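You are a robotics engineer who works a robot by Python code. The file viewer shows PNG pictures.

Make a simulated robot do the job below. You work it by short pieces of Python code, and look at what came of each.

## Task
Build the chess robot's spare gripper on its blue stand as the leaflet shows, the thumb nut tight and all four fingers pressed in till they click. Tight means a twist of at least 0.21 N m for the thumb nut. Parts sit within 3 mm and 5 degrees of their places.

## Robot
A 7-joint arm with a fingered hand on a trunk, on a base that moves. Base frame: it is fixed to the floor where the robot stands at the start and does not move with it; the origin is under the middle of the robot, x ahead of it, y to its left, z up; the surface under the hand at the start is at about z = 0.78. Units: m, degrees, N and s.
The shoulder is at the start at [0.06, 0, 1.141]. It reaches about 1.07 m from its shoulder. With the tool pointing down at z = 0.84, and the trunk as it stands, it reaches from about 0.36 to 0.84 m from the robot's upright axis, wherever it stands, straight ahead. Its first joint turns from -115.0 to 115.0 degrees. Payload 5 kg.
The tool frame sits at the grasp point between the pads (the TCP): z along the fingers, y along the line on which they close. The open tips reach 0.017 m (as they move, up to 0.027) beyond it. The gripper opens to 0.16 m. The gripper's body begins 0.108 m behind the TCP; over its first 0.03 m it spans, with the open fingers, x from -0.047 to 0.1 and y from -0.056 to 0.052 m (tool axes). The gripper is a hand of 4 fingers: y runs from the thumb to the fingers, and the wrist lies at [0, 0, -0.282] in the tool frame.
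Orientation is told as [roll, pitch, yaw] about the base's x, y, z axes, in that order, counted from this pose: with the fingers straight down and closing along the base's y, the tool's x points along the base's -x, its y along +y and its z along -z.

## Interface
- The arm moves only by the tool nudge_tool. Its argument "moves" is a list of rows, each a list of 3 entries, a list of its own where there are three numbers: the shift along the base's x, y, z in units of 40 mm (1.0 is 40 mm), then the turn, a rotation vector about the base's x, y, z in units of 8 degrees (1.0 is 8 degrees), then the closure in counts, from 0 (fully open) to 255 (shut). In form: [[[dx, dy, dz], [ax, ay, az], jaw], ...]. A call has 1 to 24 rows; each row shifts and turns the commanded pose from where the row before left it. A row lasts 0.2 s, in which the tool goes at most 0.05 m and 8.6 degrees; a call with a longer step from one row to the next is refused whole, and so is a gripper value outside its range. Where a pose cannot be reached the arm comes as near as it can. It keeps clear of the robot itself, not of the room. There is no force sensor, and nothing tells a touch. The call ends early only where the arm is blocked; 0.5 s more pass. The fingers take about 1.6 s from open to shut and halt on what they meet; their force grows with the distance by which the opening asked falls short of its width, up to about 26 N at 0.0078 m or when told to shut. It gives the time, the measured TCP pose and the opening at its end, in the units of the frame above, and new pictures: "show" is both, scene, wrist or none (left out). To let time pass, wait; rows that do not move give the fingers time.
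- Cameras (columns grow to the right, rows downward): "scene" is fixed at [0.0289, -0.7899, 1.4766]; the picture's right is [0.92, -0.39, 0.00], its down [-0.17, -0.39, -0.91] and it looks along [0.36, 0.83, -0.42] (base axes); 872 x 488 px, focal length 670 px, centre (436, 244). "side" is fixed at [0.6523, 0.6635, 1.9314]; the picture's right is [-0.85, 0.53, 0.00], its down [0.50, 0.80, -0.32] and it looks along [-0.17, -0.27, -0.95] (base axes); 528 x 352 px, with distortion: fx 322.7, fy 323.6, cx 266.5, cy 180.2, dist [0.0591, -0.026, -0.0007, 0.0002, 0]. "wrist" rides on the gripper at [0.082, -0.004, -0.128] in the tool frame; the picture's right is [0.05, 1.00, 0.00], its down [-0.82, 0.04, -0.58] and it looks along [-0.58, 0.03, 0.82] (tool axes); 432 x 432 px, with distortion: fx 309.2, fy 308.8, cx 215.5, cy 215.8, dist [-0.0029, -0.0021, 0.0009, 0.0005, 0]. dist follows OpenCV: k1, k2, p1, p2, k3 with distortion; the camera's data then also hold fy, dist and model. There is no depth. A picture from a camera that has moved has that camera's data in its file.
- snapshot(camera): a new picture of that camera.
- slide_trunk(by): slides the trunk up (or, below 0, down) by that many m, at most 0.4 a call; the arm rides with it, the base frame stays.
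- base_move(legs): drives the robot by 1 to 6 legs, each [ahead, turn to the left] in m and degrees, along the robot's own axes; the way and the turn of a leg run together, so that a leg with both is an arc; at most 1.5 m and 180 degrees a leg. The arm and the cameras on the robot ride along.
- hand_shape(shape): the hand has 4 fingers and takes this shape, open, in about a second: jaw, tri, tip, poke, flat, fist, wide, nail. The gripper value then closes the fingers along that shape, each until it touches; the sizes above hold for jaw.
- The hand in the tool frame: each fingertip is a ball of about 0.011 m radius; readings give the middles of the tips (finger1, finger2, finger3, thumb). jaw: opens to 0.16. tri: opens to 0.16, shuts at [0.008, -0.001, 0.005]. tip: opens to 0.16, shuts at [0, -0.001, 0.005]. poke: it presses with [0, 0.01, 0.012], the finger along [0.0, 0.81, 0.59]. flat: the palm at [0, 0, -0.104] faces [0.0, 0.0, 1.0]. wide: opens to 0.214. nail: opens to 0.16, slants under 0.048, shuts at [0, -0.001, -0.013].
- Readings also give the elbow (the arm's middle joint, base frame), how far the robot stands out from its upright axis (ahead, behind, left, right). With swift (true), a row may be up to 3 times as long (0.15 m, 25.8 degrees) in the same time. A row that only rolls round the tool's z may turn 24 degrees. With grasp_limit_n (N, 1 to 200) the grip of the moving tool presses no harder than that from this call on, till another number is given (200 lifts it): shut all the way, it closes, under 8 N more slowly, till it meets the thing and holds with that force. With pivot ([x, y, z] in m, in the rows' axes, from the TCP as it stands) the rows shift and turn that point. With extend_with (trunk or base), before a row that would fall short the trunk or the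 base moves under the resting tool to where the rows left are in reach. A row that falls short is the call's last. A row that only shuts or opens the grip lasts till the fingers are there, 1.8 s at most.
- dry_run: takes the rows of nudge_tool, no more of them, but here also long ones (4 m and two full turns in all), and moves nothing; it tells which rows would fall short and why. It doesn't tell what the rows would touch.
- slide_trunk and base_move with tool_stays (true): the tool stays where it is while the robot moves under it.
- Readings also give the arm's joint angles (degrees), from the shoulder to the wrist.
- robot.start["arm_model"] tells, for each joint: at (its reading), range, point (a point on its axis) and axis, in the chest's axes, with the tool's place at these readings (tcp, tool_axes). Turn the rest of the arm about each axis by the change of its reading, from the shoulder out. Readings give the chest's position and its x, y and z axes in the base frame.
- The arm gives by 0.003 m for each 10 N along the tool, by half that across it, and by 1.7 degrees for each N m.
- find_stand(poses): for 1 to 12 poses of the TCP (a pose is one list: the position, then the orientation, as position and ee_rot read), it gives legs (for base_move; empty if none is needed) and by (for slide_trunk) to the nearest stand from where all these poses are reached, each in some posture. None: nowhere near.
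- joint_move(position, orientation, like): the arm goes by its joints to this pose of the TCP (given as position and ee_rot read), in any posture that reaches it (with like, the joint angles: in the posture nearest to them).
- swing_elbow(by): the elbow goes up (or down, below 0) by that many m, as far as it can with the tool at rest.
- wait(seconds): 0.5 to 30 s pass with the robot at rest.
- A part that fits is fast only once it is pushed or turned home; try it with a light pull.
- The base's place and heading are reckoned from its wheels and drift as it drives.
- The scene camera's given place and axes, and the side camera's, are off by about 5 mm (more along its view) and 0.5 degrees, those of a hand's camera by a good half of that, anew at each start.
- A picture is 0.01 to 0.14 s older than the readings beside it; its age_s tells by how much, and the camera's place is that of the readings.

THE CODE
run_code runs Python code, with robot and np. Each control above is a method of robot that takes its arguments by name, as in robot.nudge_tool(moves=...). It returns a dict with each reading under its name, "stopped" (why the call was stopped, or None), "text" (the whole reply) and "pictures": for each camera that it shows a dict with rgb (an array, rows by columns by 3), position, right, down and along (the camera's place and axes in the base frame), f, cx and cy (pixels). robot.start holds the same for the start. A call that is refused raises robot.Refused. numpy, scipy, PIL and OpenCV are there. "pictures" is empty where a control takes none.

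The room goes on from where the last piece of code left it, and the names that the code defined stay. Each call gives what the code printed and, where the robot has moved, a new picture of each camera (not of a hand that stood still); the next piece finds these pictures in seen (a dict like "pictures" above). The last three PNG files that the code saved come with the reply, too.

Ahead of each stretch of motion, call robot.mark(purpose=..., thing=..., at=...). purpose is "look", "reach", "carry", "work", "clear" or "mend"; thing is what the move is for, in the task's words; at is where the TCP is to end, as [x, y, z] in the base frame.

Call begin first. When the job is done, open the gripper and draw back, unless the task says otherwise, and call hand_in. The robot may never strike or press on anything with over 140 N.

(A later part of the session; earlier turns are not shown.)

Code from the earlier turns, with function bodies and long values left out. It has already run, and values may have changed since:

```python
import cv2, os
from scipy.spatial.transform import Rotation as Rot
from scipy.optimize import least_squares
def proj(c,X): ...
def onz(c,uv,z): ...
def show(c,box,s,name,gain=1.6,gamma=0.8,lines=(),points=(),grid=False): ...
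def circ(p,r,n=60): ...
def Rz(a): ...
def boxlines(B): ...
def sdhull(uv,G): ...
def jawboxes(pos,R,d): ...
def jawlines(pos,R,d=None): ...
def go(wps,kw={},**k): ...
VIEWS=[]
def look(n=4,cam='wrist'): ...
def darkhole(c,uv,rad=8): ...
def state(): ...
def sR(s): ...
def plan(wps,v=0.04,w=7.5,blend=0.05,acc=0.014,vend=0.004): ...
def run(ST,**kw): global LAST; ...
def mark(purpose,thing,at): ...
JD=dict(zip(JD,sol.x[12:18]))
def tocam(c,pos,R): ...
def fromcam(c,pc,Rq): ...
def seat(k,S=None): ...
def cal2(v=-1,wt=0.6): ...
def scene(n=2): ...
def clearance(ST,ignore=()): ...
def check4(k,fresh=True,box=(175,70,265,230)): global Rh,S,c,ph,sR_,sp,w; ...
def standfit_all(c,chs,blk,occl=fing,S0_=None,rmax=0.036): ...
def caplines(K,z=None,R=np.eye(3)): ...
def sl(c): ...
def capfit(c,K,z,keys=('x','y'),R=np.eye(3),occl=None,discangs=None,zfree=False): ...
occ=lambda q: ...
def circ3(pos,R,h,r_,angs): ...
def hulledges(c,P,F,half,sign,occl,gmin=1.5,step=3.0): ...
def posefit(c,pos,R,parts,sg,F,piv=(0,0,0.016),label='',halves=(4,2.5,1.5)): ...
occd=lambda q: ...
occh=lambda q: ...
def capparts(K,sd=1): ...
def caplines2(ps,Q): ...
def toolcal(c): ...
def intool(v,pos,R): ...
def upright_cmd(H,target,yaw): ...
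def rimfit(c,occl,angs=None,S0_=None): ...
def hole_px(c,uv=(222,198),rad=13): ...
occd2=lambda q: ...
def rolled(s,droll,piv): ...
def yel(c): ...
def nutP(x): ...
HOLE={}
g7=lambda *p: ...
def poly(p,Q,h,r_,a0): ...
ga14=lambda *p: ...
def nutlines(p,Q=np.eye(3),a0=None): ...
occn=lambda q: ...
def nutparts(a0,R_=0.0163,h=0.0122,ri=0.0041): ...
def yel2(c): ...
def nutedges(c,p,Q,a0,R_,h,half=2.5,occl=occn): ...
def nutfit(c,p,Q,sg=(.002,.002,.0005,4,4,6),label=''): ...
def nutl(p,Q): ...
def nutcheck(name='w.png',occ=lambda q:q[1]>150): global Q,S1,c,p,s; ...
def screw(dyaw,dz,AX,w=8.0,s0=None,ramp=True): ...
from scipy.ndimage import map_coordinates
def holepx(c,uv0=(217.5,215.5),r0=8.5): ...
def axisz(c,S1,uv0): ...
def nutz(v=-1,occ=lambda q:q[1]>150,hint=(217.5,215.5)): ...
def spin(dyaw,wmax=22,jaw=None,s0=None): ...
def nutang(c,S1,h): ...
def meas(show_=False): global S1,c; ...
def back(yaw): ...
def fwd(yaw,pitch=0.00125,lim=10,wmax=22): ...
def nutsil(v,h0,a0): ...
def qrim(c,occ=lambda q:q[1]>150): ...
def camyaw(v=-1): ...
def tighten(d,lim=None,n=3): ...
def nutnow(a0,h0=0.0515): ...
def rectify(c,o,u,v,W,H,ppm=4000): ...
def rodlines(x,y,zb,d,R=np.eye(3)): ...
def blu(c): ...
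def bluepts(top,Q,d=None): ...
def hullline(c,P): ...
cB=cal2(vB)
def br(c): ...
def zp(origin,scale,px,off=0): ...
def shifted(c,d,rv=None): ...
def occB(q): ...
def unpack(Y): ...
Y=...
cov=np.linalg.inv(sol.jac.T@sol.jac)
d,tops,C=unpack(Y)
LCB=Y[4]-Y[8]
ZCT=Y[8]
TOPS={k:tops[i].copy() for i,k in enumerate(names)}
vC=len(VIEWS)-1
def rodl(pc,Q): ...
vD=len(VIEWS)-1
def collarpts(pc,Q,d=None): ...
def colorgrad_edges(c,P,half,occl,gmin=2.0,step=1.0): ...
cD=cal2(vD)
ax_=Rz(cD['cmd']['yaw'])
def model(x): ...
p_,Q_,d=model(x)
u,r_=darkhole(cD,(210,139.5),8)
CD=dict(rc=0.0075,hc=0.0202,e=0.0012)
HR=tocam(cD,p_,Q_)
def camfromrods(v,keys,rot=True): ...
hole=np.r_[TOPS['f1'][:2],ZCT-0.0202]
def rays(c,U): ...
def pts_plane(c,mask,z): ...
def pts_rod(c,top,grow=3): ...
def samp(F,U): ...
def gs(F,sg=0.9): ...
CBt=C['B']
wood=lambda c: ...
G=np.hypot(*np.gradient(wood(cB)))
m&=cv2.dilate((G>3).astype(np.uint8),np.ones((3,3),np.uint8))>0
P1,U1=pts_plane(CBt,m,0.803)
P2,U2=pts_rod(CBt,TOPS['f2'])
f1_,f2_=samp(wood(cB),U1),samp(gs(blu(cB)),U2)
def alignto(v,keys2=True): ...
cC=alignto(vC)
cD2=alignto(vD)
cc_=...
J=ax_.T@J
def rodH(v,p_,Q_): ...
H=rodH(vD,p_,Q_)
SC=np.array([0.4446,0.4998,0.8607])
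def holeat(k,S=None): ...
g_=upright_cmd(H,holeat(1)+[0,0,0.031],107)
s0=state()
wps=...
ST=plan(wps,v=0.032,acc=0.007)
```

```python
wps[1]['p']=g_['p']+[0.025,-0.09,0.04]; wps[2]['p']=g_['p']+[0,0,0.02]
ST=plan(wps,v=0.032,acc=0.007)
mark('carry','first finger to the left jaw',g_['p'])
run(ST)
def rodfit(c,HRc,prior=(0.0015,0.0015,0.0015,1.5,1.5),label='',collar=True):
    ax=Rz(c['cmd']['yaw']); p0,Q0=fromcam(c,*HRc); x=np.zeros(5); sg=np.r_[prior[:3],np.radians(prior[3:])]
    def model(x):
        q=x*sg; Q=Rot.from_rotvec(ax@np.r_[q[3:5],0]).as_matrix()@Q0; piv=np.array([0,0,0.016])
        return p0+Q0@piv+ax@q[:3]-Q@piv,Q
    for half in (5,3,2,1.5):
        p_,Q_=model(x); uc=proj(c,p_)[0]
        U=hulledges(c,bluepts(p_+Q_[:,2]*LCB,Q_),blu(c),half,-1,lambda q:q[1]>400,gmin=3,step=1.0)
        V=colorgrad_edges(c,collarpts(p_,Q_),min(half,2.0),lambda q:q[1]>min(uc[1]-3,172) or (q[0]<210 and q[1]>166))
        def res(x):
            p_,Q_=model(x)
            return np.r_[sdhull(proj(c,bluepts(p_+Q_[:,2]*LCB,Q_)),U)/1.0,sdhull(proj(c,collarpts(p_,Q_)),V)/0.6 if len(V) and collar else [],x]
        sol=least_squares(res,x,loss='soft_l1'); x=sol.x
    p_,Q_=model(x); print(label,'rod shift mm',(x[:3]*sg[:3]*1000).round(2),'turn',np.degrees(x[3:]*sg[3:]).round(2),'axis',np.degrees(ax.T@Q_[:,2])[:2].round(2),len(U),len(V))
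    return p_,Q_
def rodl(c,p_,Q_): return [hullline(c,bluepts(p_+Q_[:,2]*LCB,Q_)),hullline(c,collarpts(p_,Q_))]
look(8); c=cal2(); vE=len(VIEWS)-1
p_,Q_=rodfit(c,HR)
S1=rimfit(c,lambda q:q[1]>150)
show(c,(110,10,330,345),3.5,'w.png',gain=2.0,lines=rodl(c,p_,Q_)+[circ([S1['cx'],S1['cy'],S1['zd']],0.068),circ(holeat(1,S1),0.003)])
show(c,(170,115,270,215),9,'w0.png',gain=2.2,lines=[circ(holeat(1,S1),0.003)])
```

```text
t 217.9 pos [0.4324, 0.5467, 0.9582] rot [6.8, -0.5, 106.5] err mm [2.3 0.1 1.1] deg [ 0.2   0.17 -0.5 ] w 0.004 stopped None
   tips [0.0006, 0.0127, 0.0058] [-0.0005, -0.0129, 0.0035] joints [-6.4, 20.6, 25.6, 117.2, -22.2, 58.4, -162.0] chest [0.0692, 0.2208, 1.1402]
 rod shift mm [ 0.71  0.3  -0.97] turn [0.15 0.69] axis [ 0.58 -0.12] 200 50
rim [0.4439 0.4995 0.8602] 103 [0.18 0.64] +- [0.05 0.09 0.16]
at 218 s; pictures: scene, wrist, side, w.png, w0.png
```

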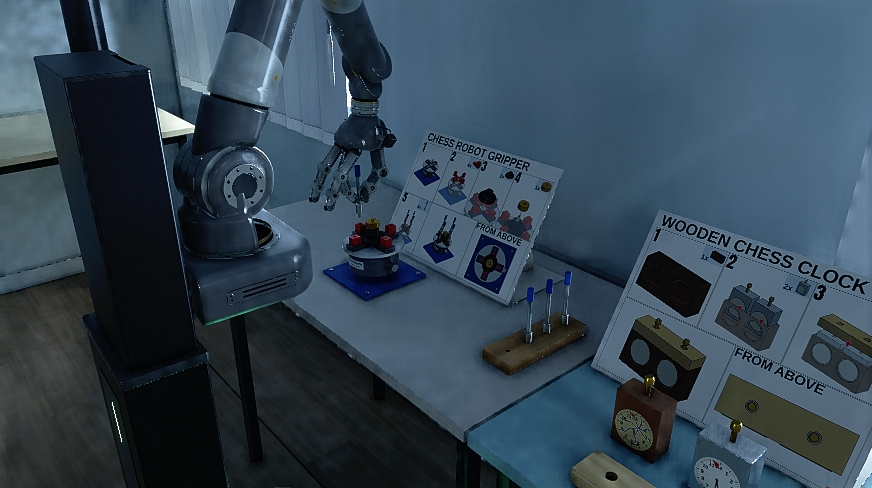

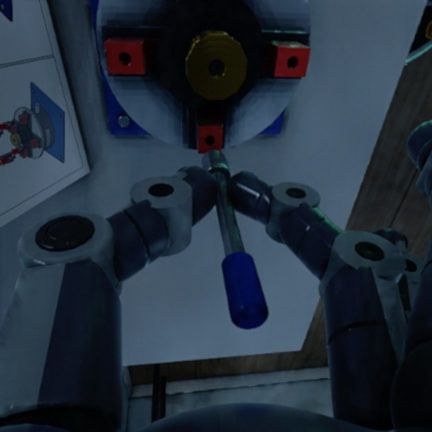

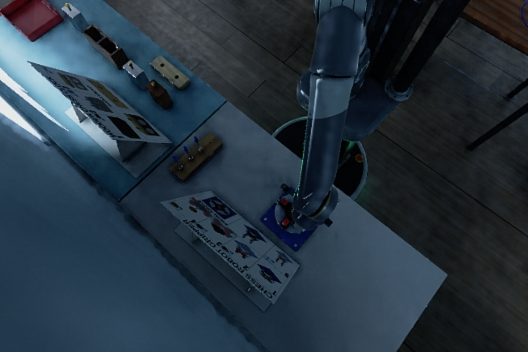

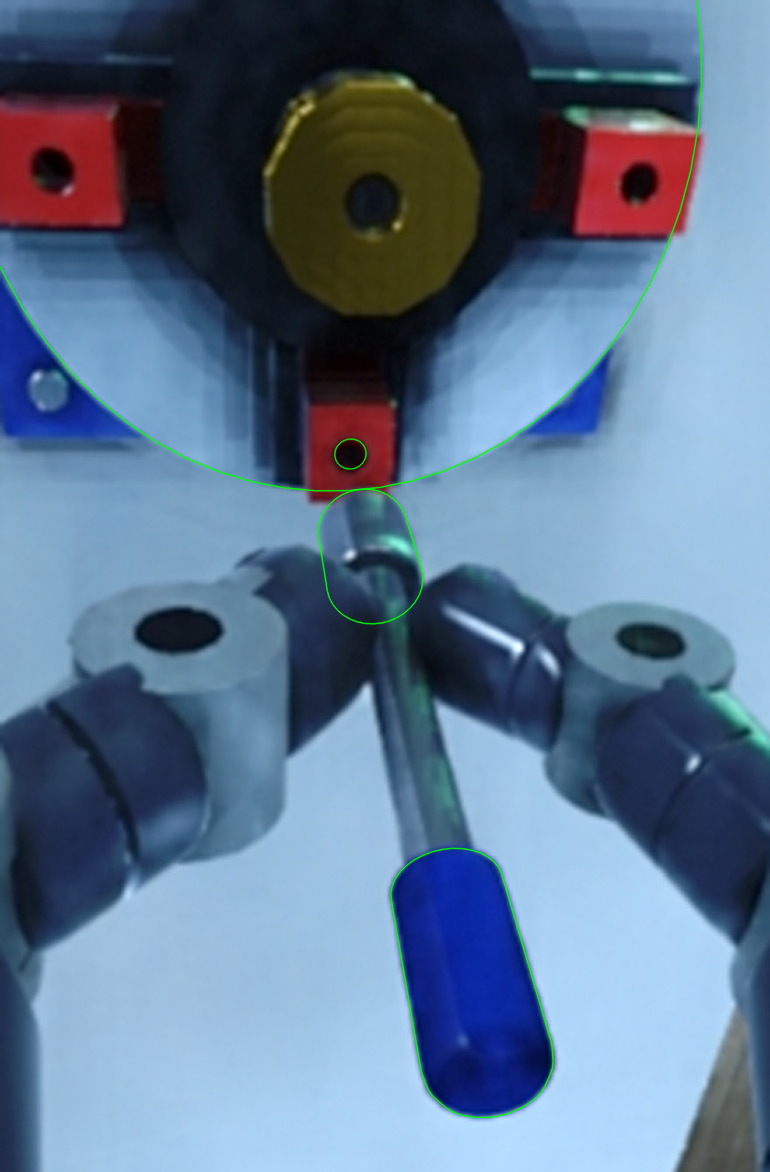

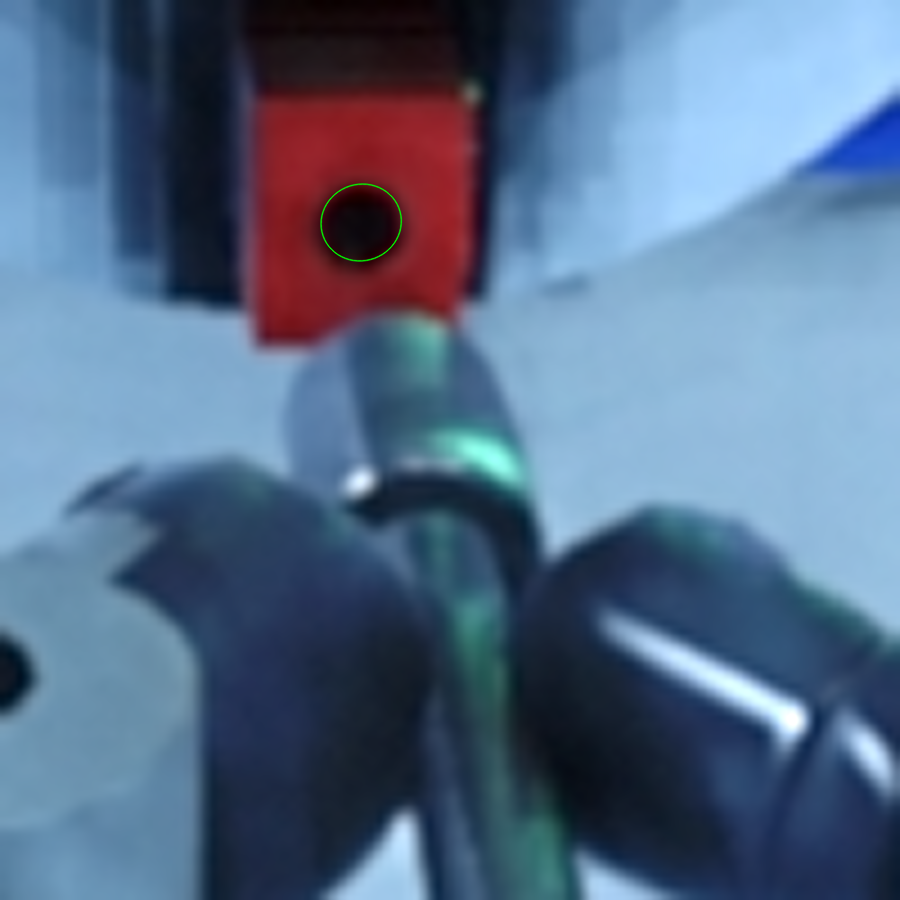

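```python
HRE=tocam(c,p_,Q_)
def towerfit(c,ks,occ=lambda q:q[1]>150):
    S_=qrim(c,occ); out={}
    for k in ks:
        P=holeat(k,S_); uv=proj(c,P)[0]; dist=np.linalg.norm(P-c['position'])
        u,r_=darkhole(c,uv,int(round(0.0058*309/dist)))
        out[k]=np.reshape(onz(c,u[None],P[2]),-1); print('  hole',k,'px',u.round(2),'r mm',round(r_*dist/309*1000,2),'minus model',((out[k]-P)*1000).round(2))
    return S_,out
S1,HS=towerfit(c,(0,1,2))
ax_=Rz(107)
for nm,HRc in (('rack fit',HR),('this fit',HRE)):
    p1,Q1=fromcam(c,*HRc); tip=p1-Q1[:,2]*(CD['hc']+0.012)
    print(nm,'pin tip - hole (yaw frame)',((tip-HS[1])@ax_*1000).round(2),'world',((tip-HS[1])*1000).round(2))
s=scene(32)
L=[]
for k in range(4): L+=[circ(holeat(k,S1),0.003)]+boxlines(jawboxes(*seat(k,S1),JD)[0])[:0]
L+=jawlines(*seat(1,S1))+jawlines(*seat(2,S1))
show(s,(340,195,385,250),16,'s.png',gain=1.8,lines=L+rodl(s,p_,Q_)+[circ3(p_,Q_,-0.032,0.003,np.arange(0,361,10))])
show(s,(340,195,385,250),16,'s0.png',gain=1.8)
```

```text
hole 0 px [124.47  58.07] r mm 3.96 minus model [-0.19  0.49  0.  ]
  hole 1 px [209.4 139.9] r mm 3.24 minus model [0.01 0.48 0.  ]
  hole 2 px [292.12  61.88] r mm 3.71 minus model [-0.15  0.23  0.  ]
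rack fit pin tip - hole (yaw frame) [ 0.02 -1.27 19.41] world [ 1.21  0.39 19.41]
this fit pin tip - hole (yaw frame) [ 0.14 -0.84 18.44] world [ 0.76  0.38 18.44]
at 218 s; pictures: s.png, s0.png
```

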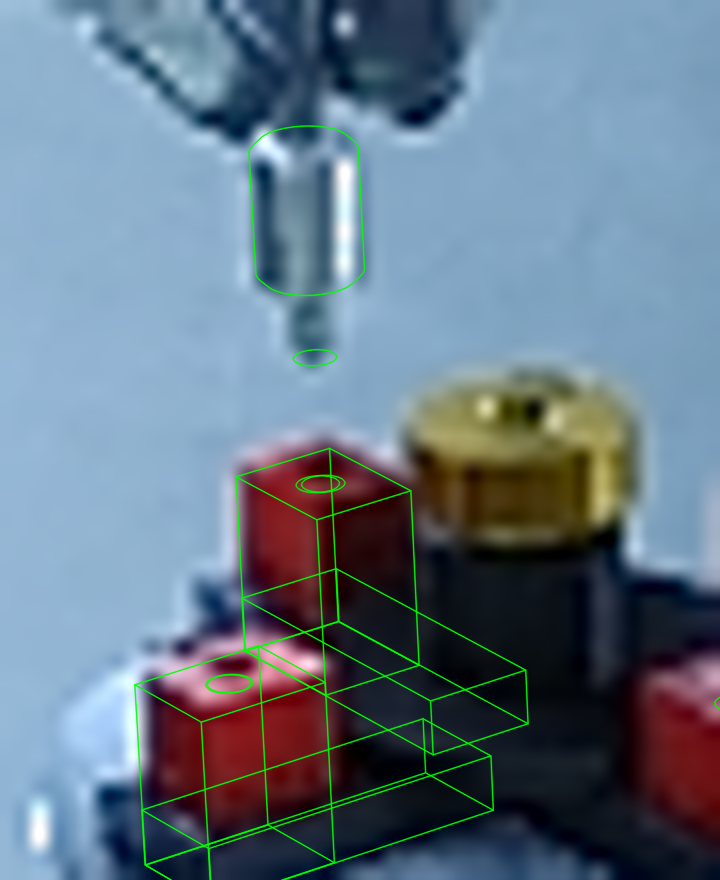

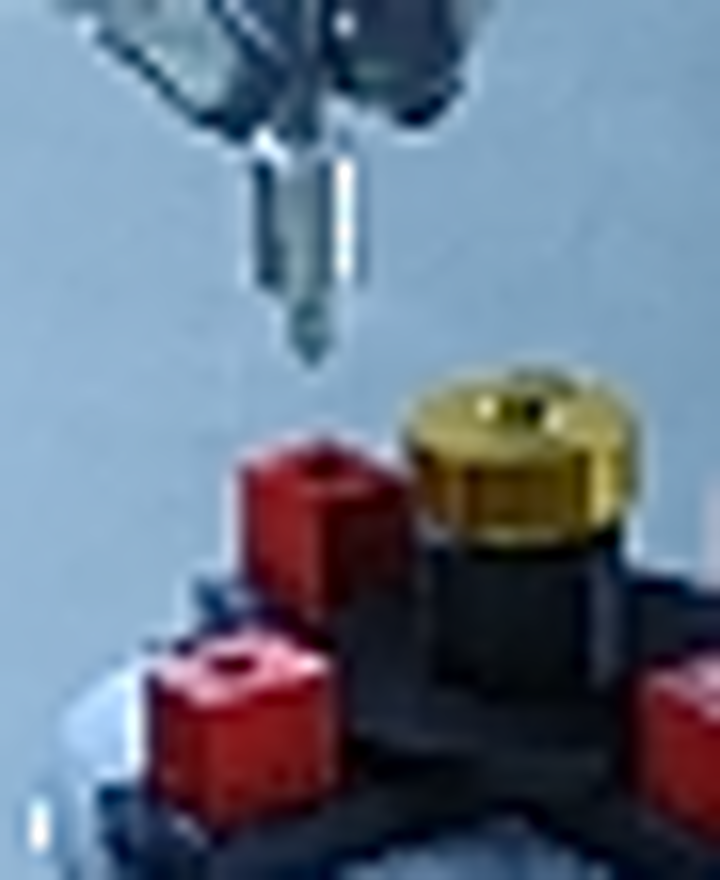

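```python
OBS=[]
for v in [40,48,49,50,51,52,53,54,55,56,57,58,59,60,61,62,63,64,65,66,67,vE]:
    c_=cal2(v); S_=qrim(c_); cc=np.array([S_['cx'],S_['cy'],S_['zd']])
    for k in range(4):
        P=cc+HOLE[k]; uv=proj(c_,P)[0]; dist=np.linalg.norm(P-c_['position']); rad=int(round(0.0058*309/dist))
        if not(12<uv[0]<420 and 12<uv[1]<420): continue
        x0,y0=np.round(uv).astype(int); g=np.mgrid[-rad:rad+1,-rad:rad+1]; ring=(np.hypot(*g)>rad-1.2)&(np.hypot(*g)<=rad)
        pt=c_['rgb'][y0-rad:y0+rad+1,x0-rad:x0+rad+1].astype(float)
        if ((pt[...,0]>1.5*pt[...,2])[ring]).mean()<0.95: continue
        u,r_=darkhole(c_,uv,rad); OBS.append((v,k,shifted(c_,-cc),u))
print(len(OBS),[sum(o[1]==k for o in OBS) for k in range(4)])
def res(x): return np.concatenate([proj(c_,np.r_[x[2*k:2*k+2],x[8]])[0]-u for v,k,c_,u in OBS])
sol=least_squares(res,np.r_[np.concatenate([HOLE[k][:2] for k in range(4)]),0.0267],x_scale=0.001,loss='soft_l1',f_scale=0.3)
print((sol.x*1000).round(2),np.percentile(np.abs(sol.fun),[50,80,95]).round(2),(np.sqrt(np.diag(np.linalg.inv(sol.jac.T@sol.jac)))*400).round(2))
print([ (np.hypot(*sol.x[2*k:2*k+2])*1000).round(2) for k in range(4)])
for (v,k,c_,u),r_ in zip(OBS,sol.fun.reshape(-1,2)): print((v,k,u.round(0).tolist(),r_.round(1).tolist()),end=' ')
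HX=sol.x
```

```text
56 [10, 16, 10, 20]
[ 46.66  14.48 -14.65  46.54 -46.42 -13.87  13.99 -46.5   27.47] [0.19 0.37 0.56] [0.07 0.1  0.08 0.12 0.09 0.09 0.06 0.06 0.15]
[np.float64(48.85), np.float64(48.79), np.float64(48.45), np.float64(48.56)]
(40, 0, [267.0, 71.0], [-0.1, 0.4]) (40, 1, [150.0, 67.0], [-0.2, -0.1]) (40, 2, [158.0, 170.0], [-0.4, 0.4]) (40, 3, [253.0, 175.0], [-0.2, 0.4]) (48, 1, [211.0, 250.0], [-0.2, 0.1]) (48, 2, [299.0, 184.0], [-0.2, -0.0]) (48, 3, [218.0, 87.0], [-0.0, 0.3]) (49, 1, [214.0, 256.0], [0.3, 0.4]) (49, 2, [307.0, 187.0], [-0.1, 0.2]) (49, 3, [222.0, 86.0], [0.1, 0.5]) (50, 1, [213.0, 259.0], [0.1, 0.4]) (50, 3, [221.0, 87.0], [-0.1, 0.5]) (51, 0, [253.0, 252.0], [0.3, 0.7]) (51, 1, [304.0, 144.0], [0.3, 0.5]) (51, 2, [166.0, 101.0], [0.0, -0.0]) (52, 0, [148.0, 114.0], [-0.3, 0.7]) (52, 3, [297.0, 129.0], [-0.2, 0.2]) (53, 1, [254.0, 211.0], [0.1, 0.5]) (53, 2, [295.0, 117.0], [0.2, 0.1]) (53, 3, [177.0, 81.0], [-0.2, -0.2]) (54, 1, [233.0, 238.0], [0.1, -0.1]) (54, 2, [307.0, 156.0], [-0.2, -0.0]) (54, 3, [200.0, 80.0], [-0.2, -0.2]) (55, 0, [154.0, 105.0], [0.0, 0.1]) (55, 3, [294.0, 114.0], [-0.4, 0.4]) (56, 1, [234.0, 239.0], [-0.1, -0.2]) (56, 2, [308.0, 158.0], [-0.1, -0.5]) (56, 3, [202.0, 82.0], [-0.3, -0.6]) (57, 0, [139.0, 126.0], [0.0, 0.0]) (57, 3, [278.0, 99.0], [-0.3, -0.0]) (58, 1, [214.0, 241.0], [-0.1, -0.6]) (58, 3, [229.0, 81.0], [0.3, -0.5]) (59, 0, [138.0, 127.0], [0.2, -0.1]) (59, 3, [277.0, 100.0], [0.1, 0.0]) (60, 1, [214.0, 242.0], [-0.2, -0.3]) (60, 3, [228.0, 80.0], [0.3, -0.5]) (61, 0, [137.0, 126.0], [0.1, -0.0]) (61, 3, [278.0, 99.0], [-0.1, 0.3]) (62, 1, [212.0, 244.0], [0.1, -0.2]) (62, 3, [229.0, 81.0], [-0.2, -0.4]) (63, 0, [137.0, 127.0], [-0.1, 0.1]) (63, 3, [280.0, 100.0], [-0.5, 0.3]) (64, 0, [132.0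, 148.0], [-0.2, -0.1]) (64, 1, [190.0, 243.0], [0.1, 0.2]) (64, 3, [262.0, 94.0], [-0.3, 0.1]) (65, 1, [224.0, 248.0], [0.0, -0.7]) (65, 3, [216.0, 86.0], [0.1, -0.1]) (66, 1, [238.0, 243.0], [0.5, -0.1]) (66, 2, [311.0, 158.0], [-0.0, -0.6]) (66, 3, [195.0, 84.0], [-0.4, -0.3]) (67, 1, [240.0, 243.0], [-0.2, -0.2]) (67, 2, [310.0, 155.0], [-0.0, 0.1]) (67, 3, [192.0, 84.0], [0.3, -0.6]) (73, 0, [124.0, 58.0], [-0.1, -0.6]) (73, 1, [209.0, 140.0], [0.0, -0.0]) (73, 2, [292.0, 62.0], [0.2, 0.2])
at 218 s; pictures: none, as the robot has not moved
```

```python
HOLE={k:np.r_[HX[2*k:2*k+2],HX[8]] for k in range(4)}
S1,HS=towerfit(c,(0,1,2))
def pinoff(c,HRc,hole):
    p1,Q1=fromcam(c,*HRc); tip=p1-Q1[:,2]*(CD['hc']+0.012); e=tip-hole
    print('pin tip - hole (yaw frame)',(e@Rz(c['cmd']['yaw'])*1000).round(2),'axis',np.degrees(Rz(c['cmd']['yaw']).T@Q1[:,2])[:2].round(2)); return e
e=pinoff(c,HRE,HS[1])
REL=HS[1]-0.5*(HS[0]+HS[2])
d_=-e*[1,1,0]+ax_@np.array([-0.00015,0,0]); dz=-(e[2]-0.002)
s0=state(); mark('carry','first finger into the left jaw',s0[:3]+d_+[0,0,dz])
go([dict(dp=d_+[0,0,dz*0.5],blend=0.004),dict(dp=[0,0,dz*0.5])],v=0.006,acc=0.003,vend=0.002)
def rodcheck(k,ks,box=(170,125,270,225),sbox=(340,195,385,250),ref=None):
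    global c,p_,Q_,S1,HS,s,e
    look(8); c=cal2(); p_,Q_=rodfit(c,HRE); S1,HS=towerfit(c,ks)
    hole=holeat(k,S1)+np.mean([HS[j]-holeat(j,S1) for j in ks],0)+(0 if ref is None else ref)
    pinoff(c,HRE,hole); e=pinoff(c,tocam(c,p_,Q_),hole)
    show(c,box,9,'w0.png',gain=2.2,lines=rodl(c,*fromcam(c,*HRE))+[(circ(hole,0.003),(255,255,0))])
    s=scene(16); show(s,sbox,16,'s0.png',gain=1.8)
    return hole
REF=HS[1]-holeat(1,S1)-np.mean([HS[j]-holeat(j,S1) for j in (0,2)],0); print('ref',REF*1000)
hole=rodcheck(1,(0,2),ref=REF)
```

```text
hole 0 px [124.47  58.07] r mm 3.94 minus model [-0.11  0.27  0.  ]
  hole 1 px [209.4 139.9] r mm 3.23 minus model [0.01 0.01 0.  ]
  hole 2 px [292.13  61.9 ] r mm 3.78 minus model [ 0.13 -0.04  0.  ]
pin tip - hole (yaw frame) [ 0.46 -0.76 17.65] axis [ 0.58 -0.12]
4 rows
t 219.0 pos [0.4325, 0.5468, 0.9428] rot [6.8, -0.5, 106.5] err mm [3.  1.  1.4] deg [ 0.2   0.17 -0.5 ] w 0.004 stopped None
   tips [0.0006, 0.0127, 0.0058] [-0.0005, -0.0129, 0.0035] joints [-6.7, 22.1, 25.3, 117.9, -22.4, 55.8, -160.7] chest [0.0693, 0.2208, 1.1401]
ref [ 0.0034 -0.1083  0.    ]
 rod shift mm [-0.12 -0.05  0.14] turn [ 0.   -0.06] axis [ 0.36 -0.1 ] 201 50
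  hole 0 px [119.93  65.09] r mm 4.01 minus model [-0.1  -0.04  0.  ]
  hole 2 px [299.6   69.03] r mm 3.79 minus model [ 0.1  -0.21  0.  ]
pin tip - hole (yaw frame) [-0.52 -0.2   2.26] axis [ 0.41 -0.09]
pin tip - hole (yaw frame) [-0.59 -0.25  2.4 ] axis [ 0.36 -0.1 ]
at 219 s; pictures: scene, wrist, side, w0.png, s0.png
```

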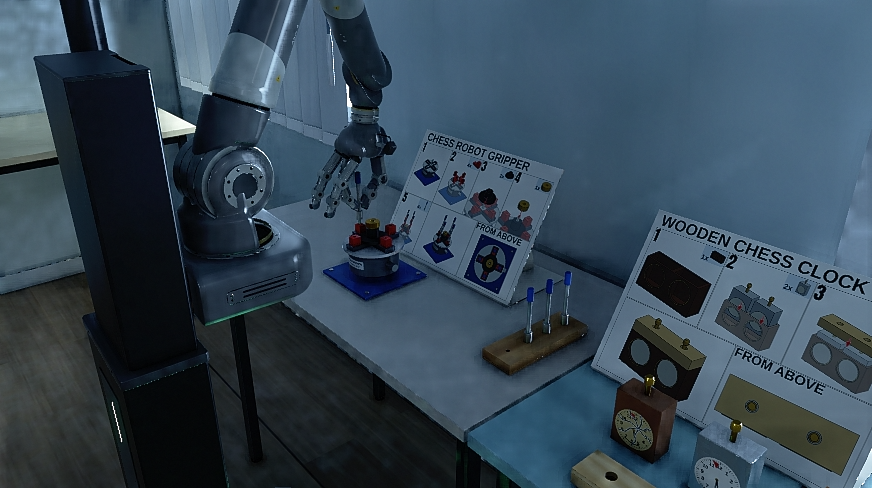

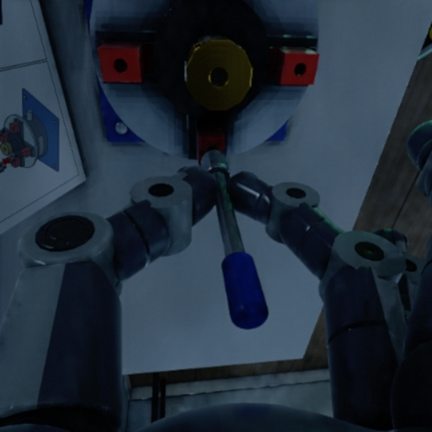

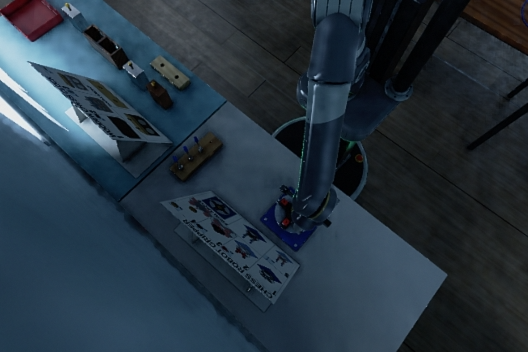

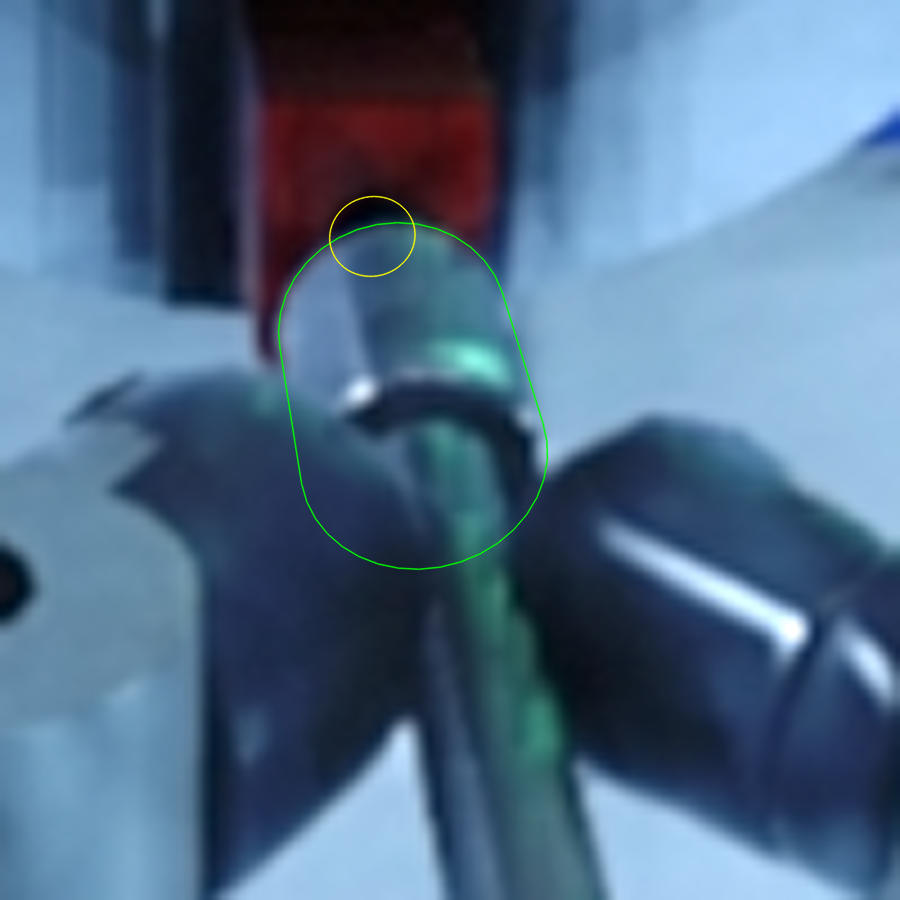

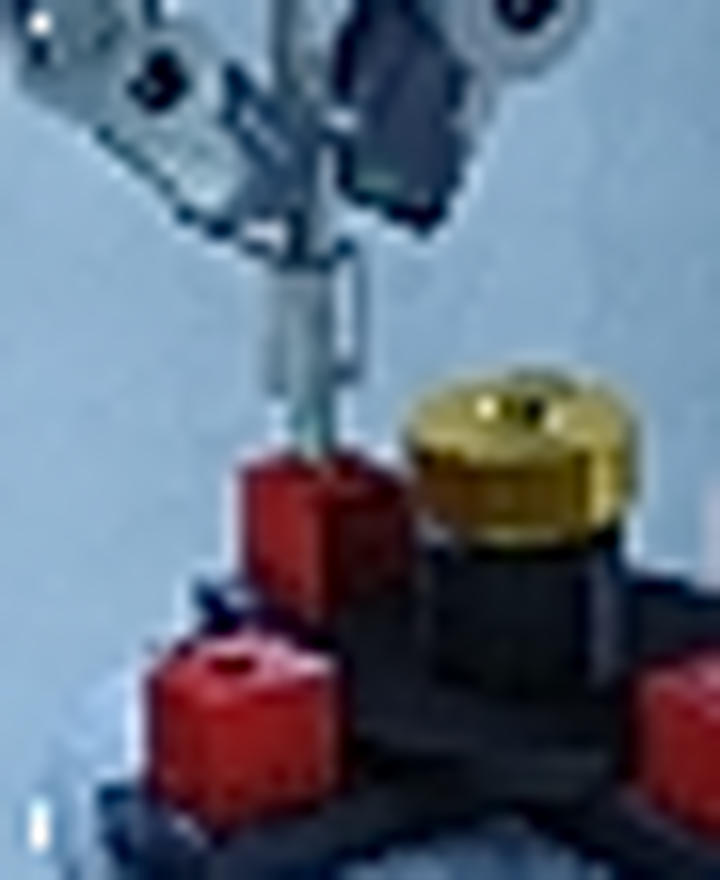

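```python
s0=state(); mark('carry','first finger into the left jaw',s0[:3]+[0,0,-0.007])
go([dict(dp=[0,0,-0.007])],v=0.002,acc=0.002,vend=0.002)
hole=rodcheck(1,(0,2),ref=REF)
```

```text
4 rows
t 220.2 pos [0.4313, 0.546, 0.9356] rot [6.8, -0.5, 106.5] err mm [1.8 0.2 1.2] deg [ 0.2   0.17 -0.5 ] w 0.004 stopped None
   tips [0.0006, 0.0127, 0.0058] [-0.0005, -0.0129, 0.0035] joints [-6.9, 22.9, 25.1, 118.2, -22.5, 54.7, -160.0] chest [0.0693, 0.2208, 1.1401]
 rod shift mm [-0.05  0.03  0.15] turn [-0.05  0.61] axis [ 1.07 -0.02] 201 49
  hole 0 px [117.36  68.13] r mm 4.02 minus model [-0.05 -0.06  0.  ]
  hole 2 px [303.35  71.6 ] r mm 3.75 minus model [ 0.21 -0.37  0.  ]
pin tip - hole (yaw frame) [-0.58  0.11 -4.83] axis [ 0.46 -0.07]
pin tip - hole (yaw frame) [-1.14  0.1  -4.67] axis [ 1.07 -0.02]
at 220 s; pictures: scene, wrist, side, w0.png, s0.png
```

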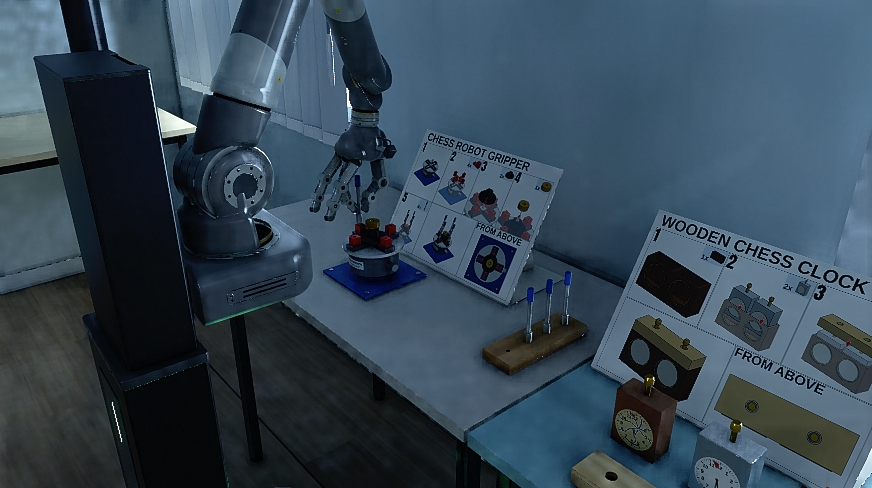

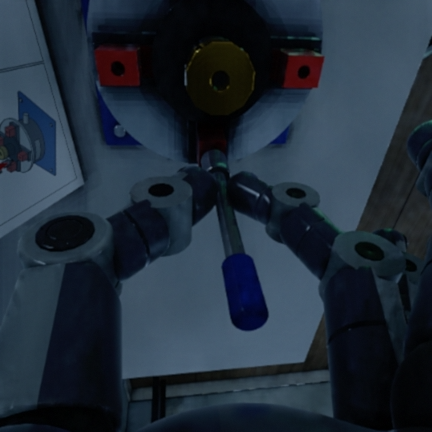

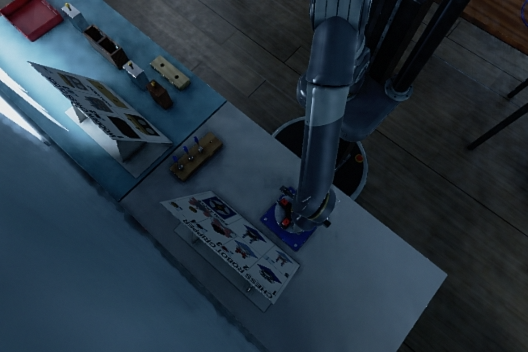

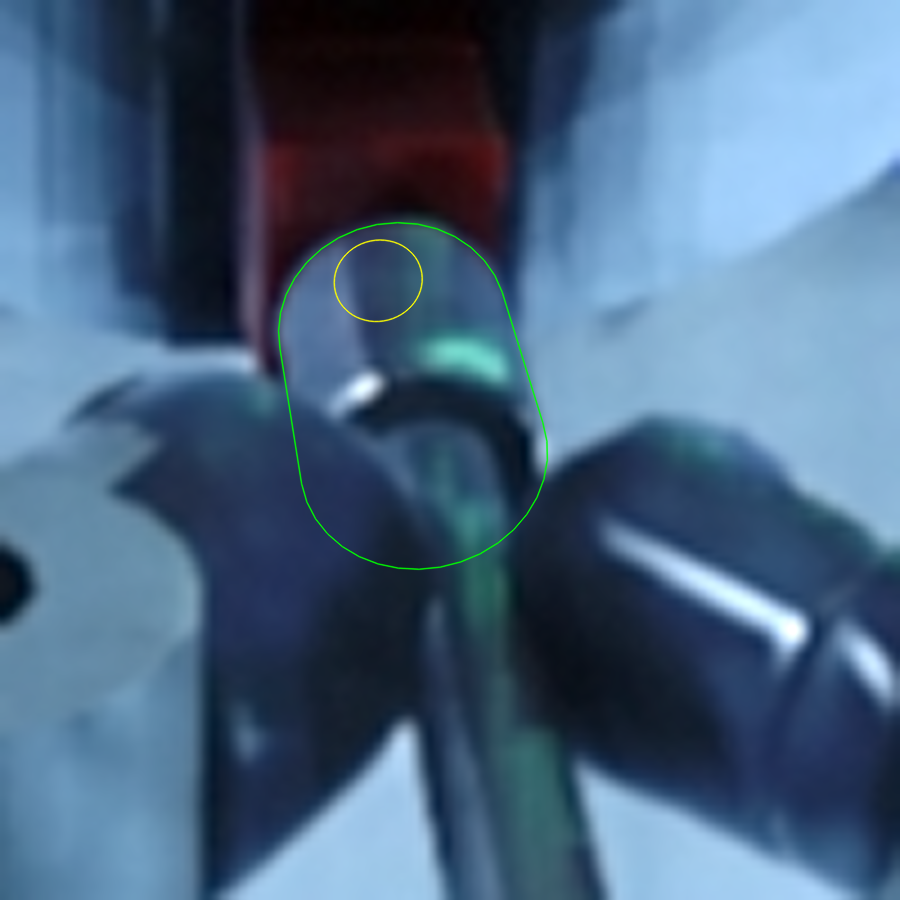

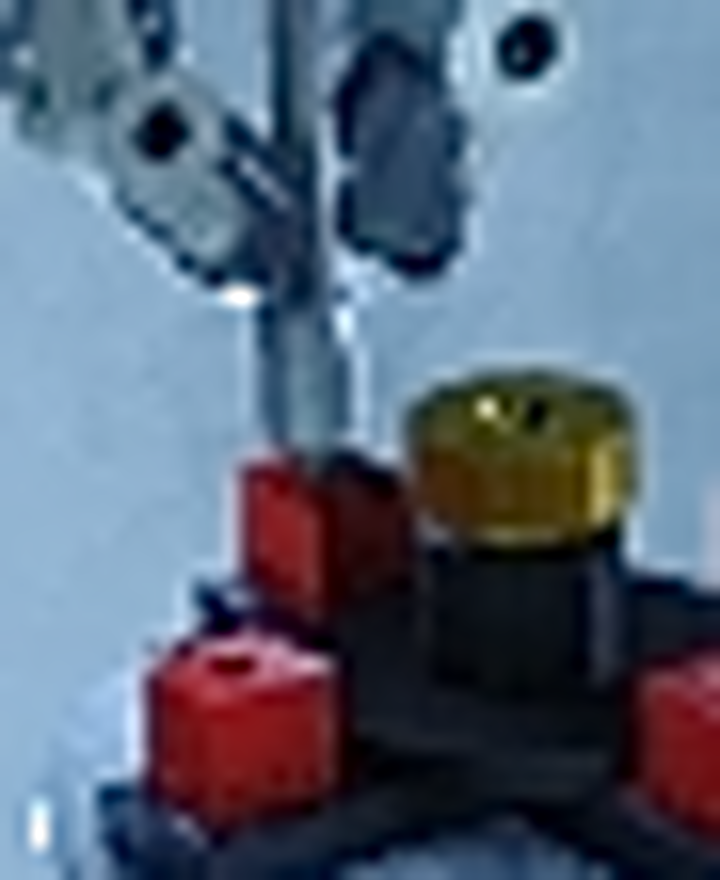

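```python
s0=state(); d_=ax_@np.array([-0.0006,0,0])
mark('work','first finger, press it in till it clicks',s0[:3]+d_+[0,0,-0.008])
ST=np.vstack([s0,s0,plan([dict(dp=d_+[0,0,-0.002],blend=0.001),dict(dp=[0,0,-0.006])],v=0.002,acc=0.002,vend=0.002)])
run(ST,grasp_limit_n=200)
hole=rodcheck(1,(0,2),ref=REF)
```

```text
t 221.9 pos [0.4333, 0.5458, 0.9293] rot [6.6, -0.6, 106.4] err mm [3.6 0.6 2.9] deg [ 0.36  0.01 -0.6 ] w 0.004 stopped None
   tips [-0.0001, 0.0118, 0.0052] [-0.0007, -0.0117, 0.003] joints [-8.6, 23.4, 23.1, 118.4, -21.6, 53.4, -160.3] chest [0.0693, 0.2204, 1.1406]
 rod shift mm [0.27 0.3  0.92] turn [0.11 0.24] axis [ 0.62 -0.13] 202 45
  hole 0 px [117.33  72.12] r mm 3.87 minus model [ 0.07 -0.14  0.  ]
  hole 2 px [308.94  75.78] r mm 3.71 minus model [ 0.22 -0.34  0.  ]
pin tip - hole (yaw frame) [ -1.21  -0.72 -11.26] axis [ 0.37 -0.02]
pin tip - hole (yaw frame) [ -1.14  -0.33 -10.33] axis [ 0.62 -0.13]
at 222 s; pictures: scene, wrist, side, w0.png, s0.png
```

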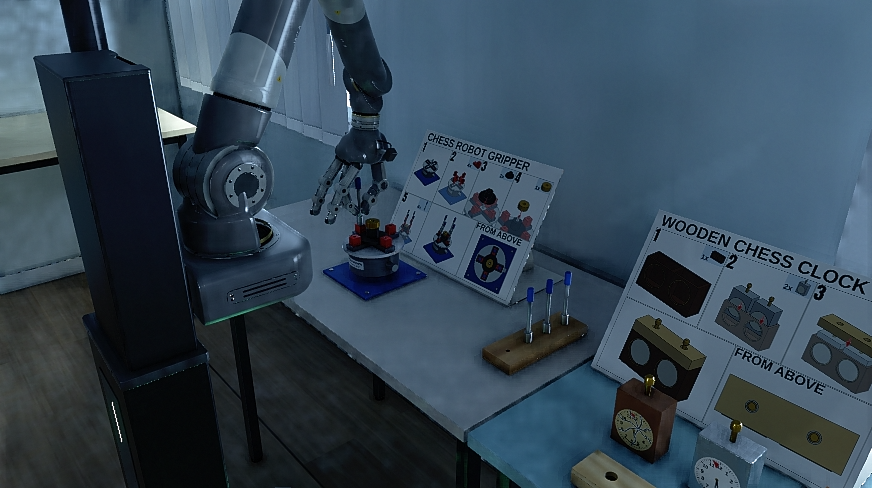

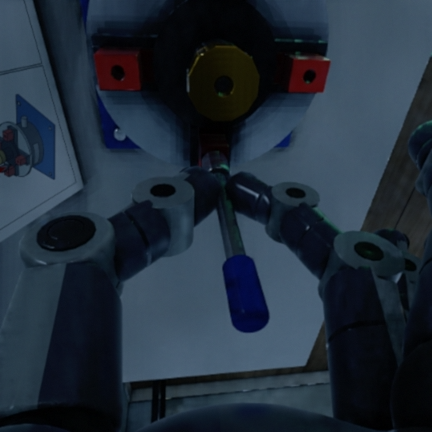

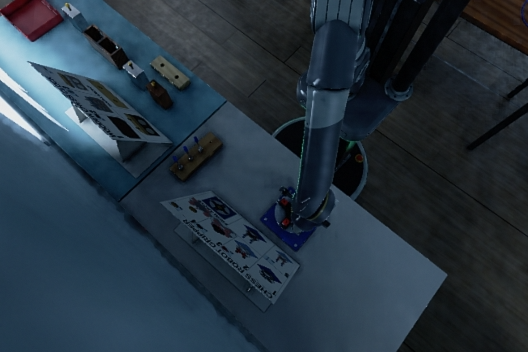

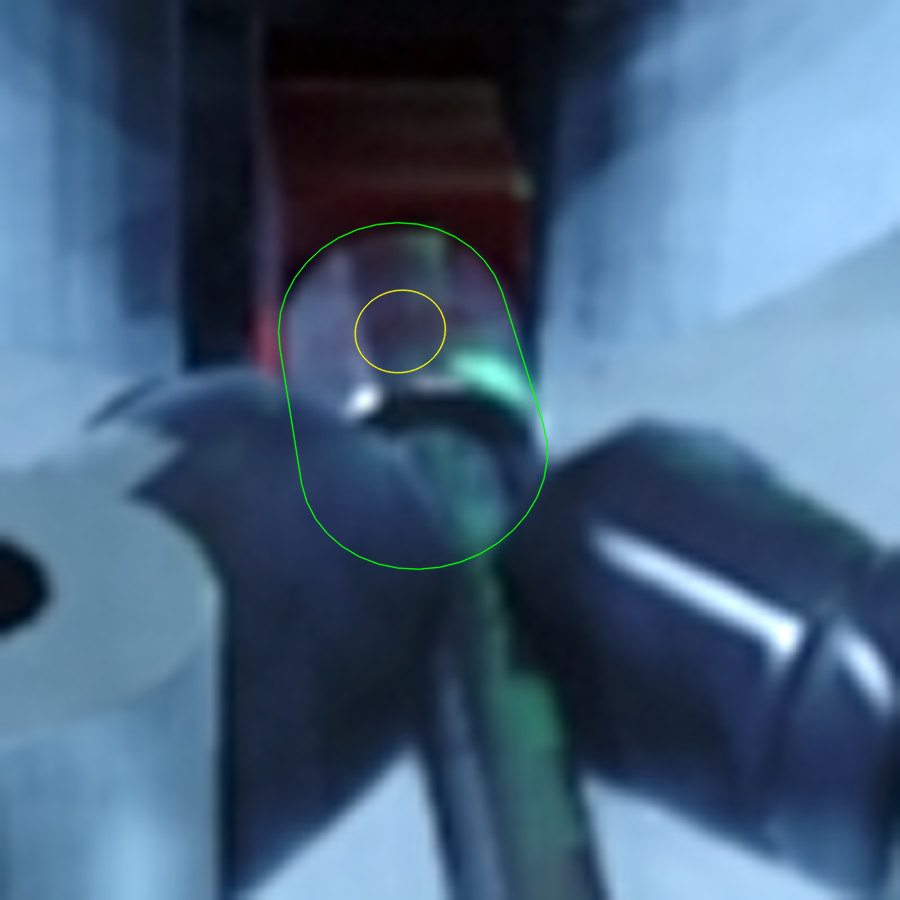

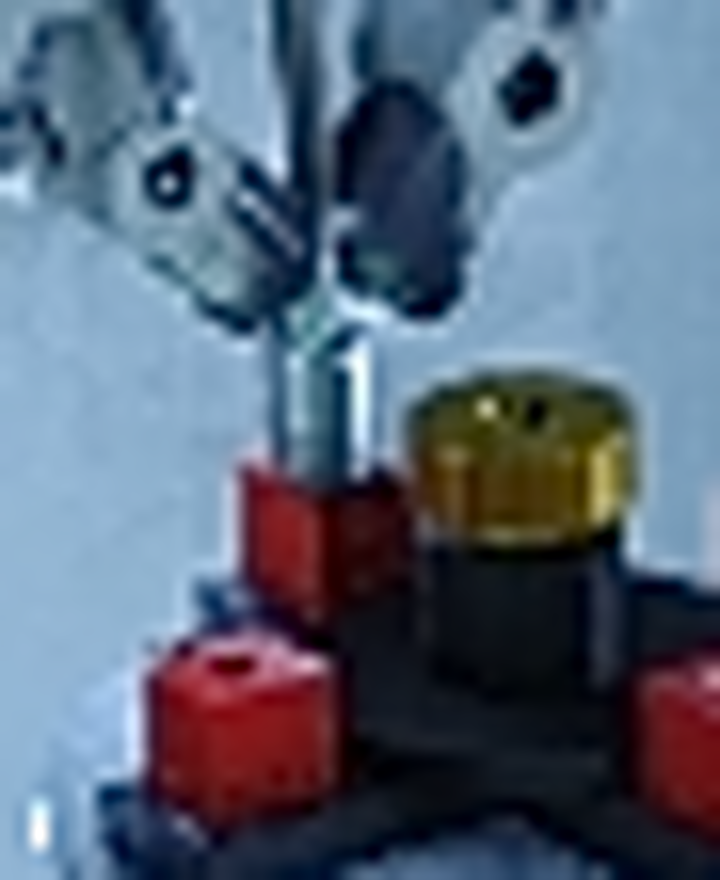

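```python
s0=state(); mark('work','first finger, press it in till it clicks',s0[:3]+[0,0,-0.007])
go([dict(dp=[0,0,-0.007])],v=0.002,acc=0.002,vend=0.002)
hole=rodcheck(1,(0,2),ref=REF)
```

```text
4 rows
t 223.1 pos [0.4328, 0.5459, 0.9291] rot [6.5, -0.7, 106.3] err mm [3.1 0.7 9.7] deg [ 0.48 -0.06 -0.7 ] w 0.0051 stopped None
   tips [-0.0001, 0.0118, 0.0052] [-0.0007, -0.0117, 0.003] joints [-8.6, 23.6, 23.1, 118.4, -21.6, 53.0, -160.0] chest [0.0686, 0.2201, 1.1419]
 rod shift mm [0.34 0.75 2.54] turn [-0.11  0.24] axis [0.54 0.17] 206 47
  hole 0 px [117.1   72.96] r mm 3.99 minus model [ 0.12 -0.2   0.  ]
  hole 2 px [310.55  76.5 ] r mm 3.78 minus model [ 0.26 -0.42  0.  ]
pin tip - hole (yaw frame) [ -1.18  -0.91 -13.02] axis [0.29 0.06]
pin tip - hole (yaw frame) [ -1.05  -0.26 -10.47] axis [0.54 0.17]
at 223 s; pictures: scene, wrist, side, w0.png, s0.png
```

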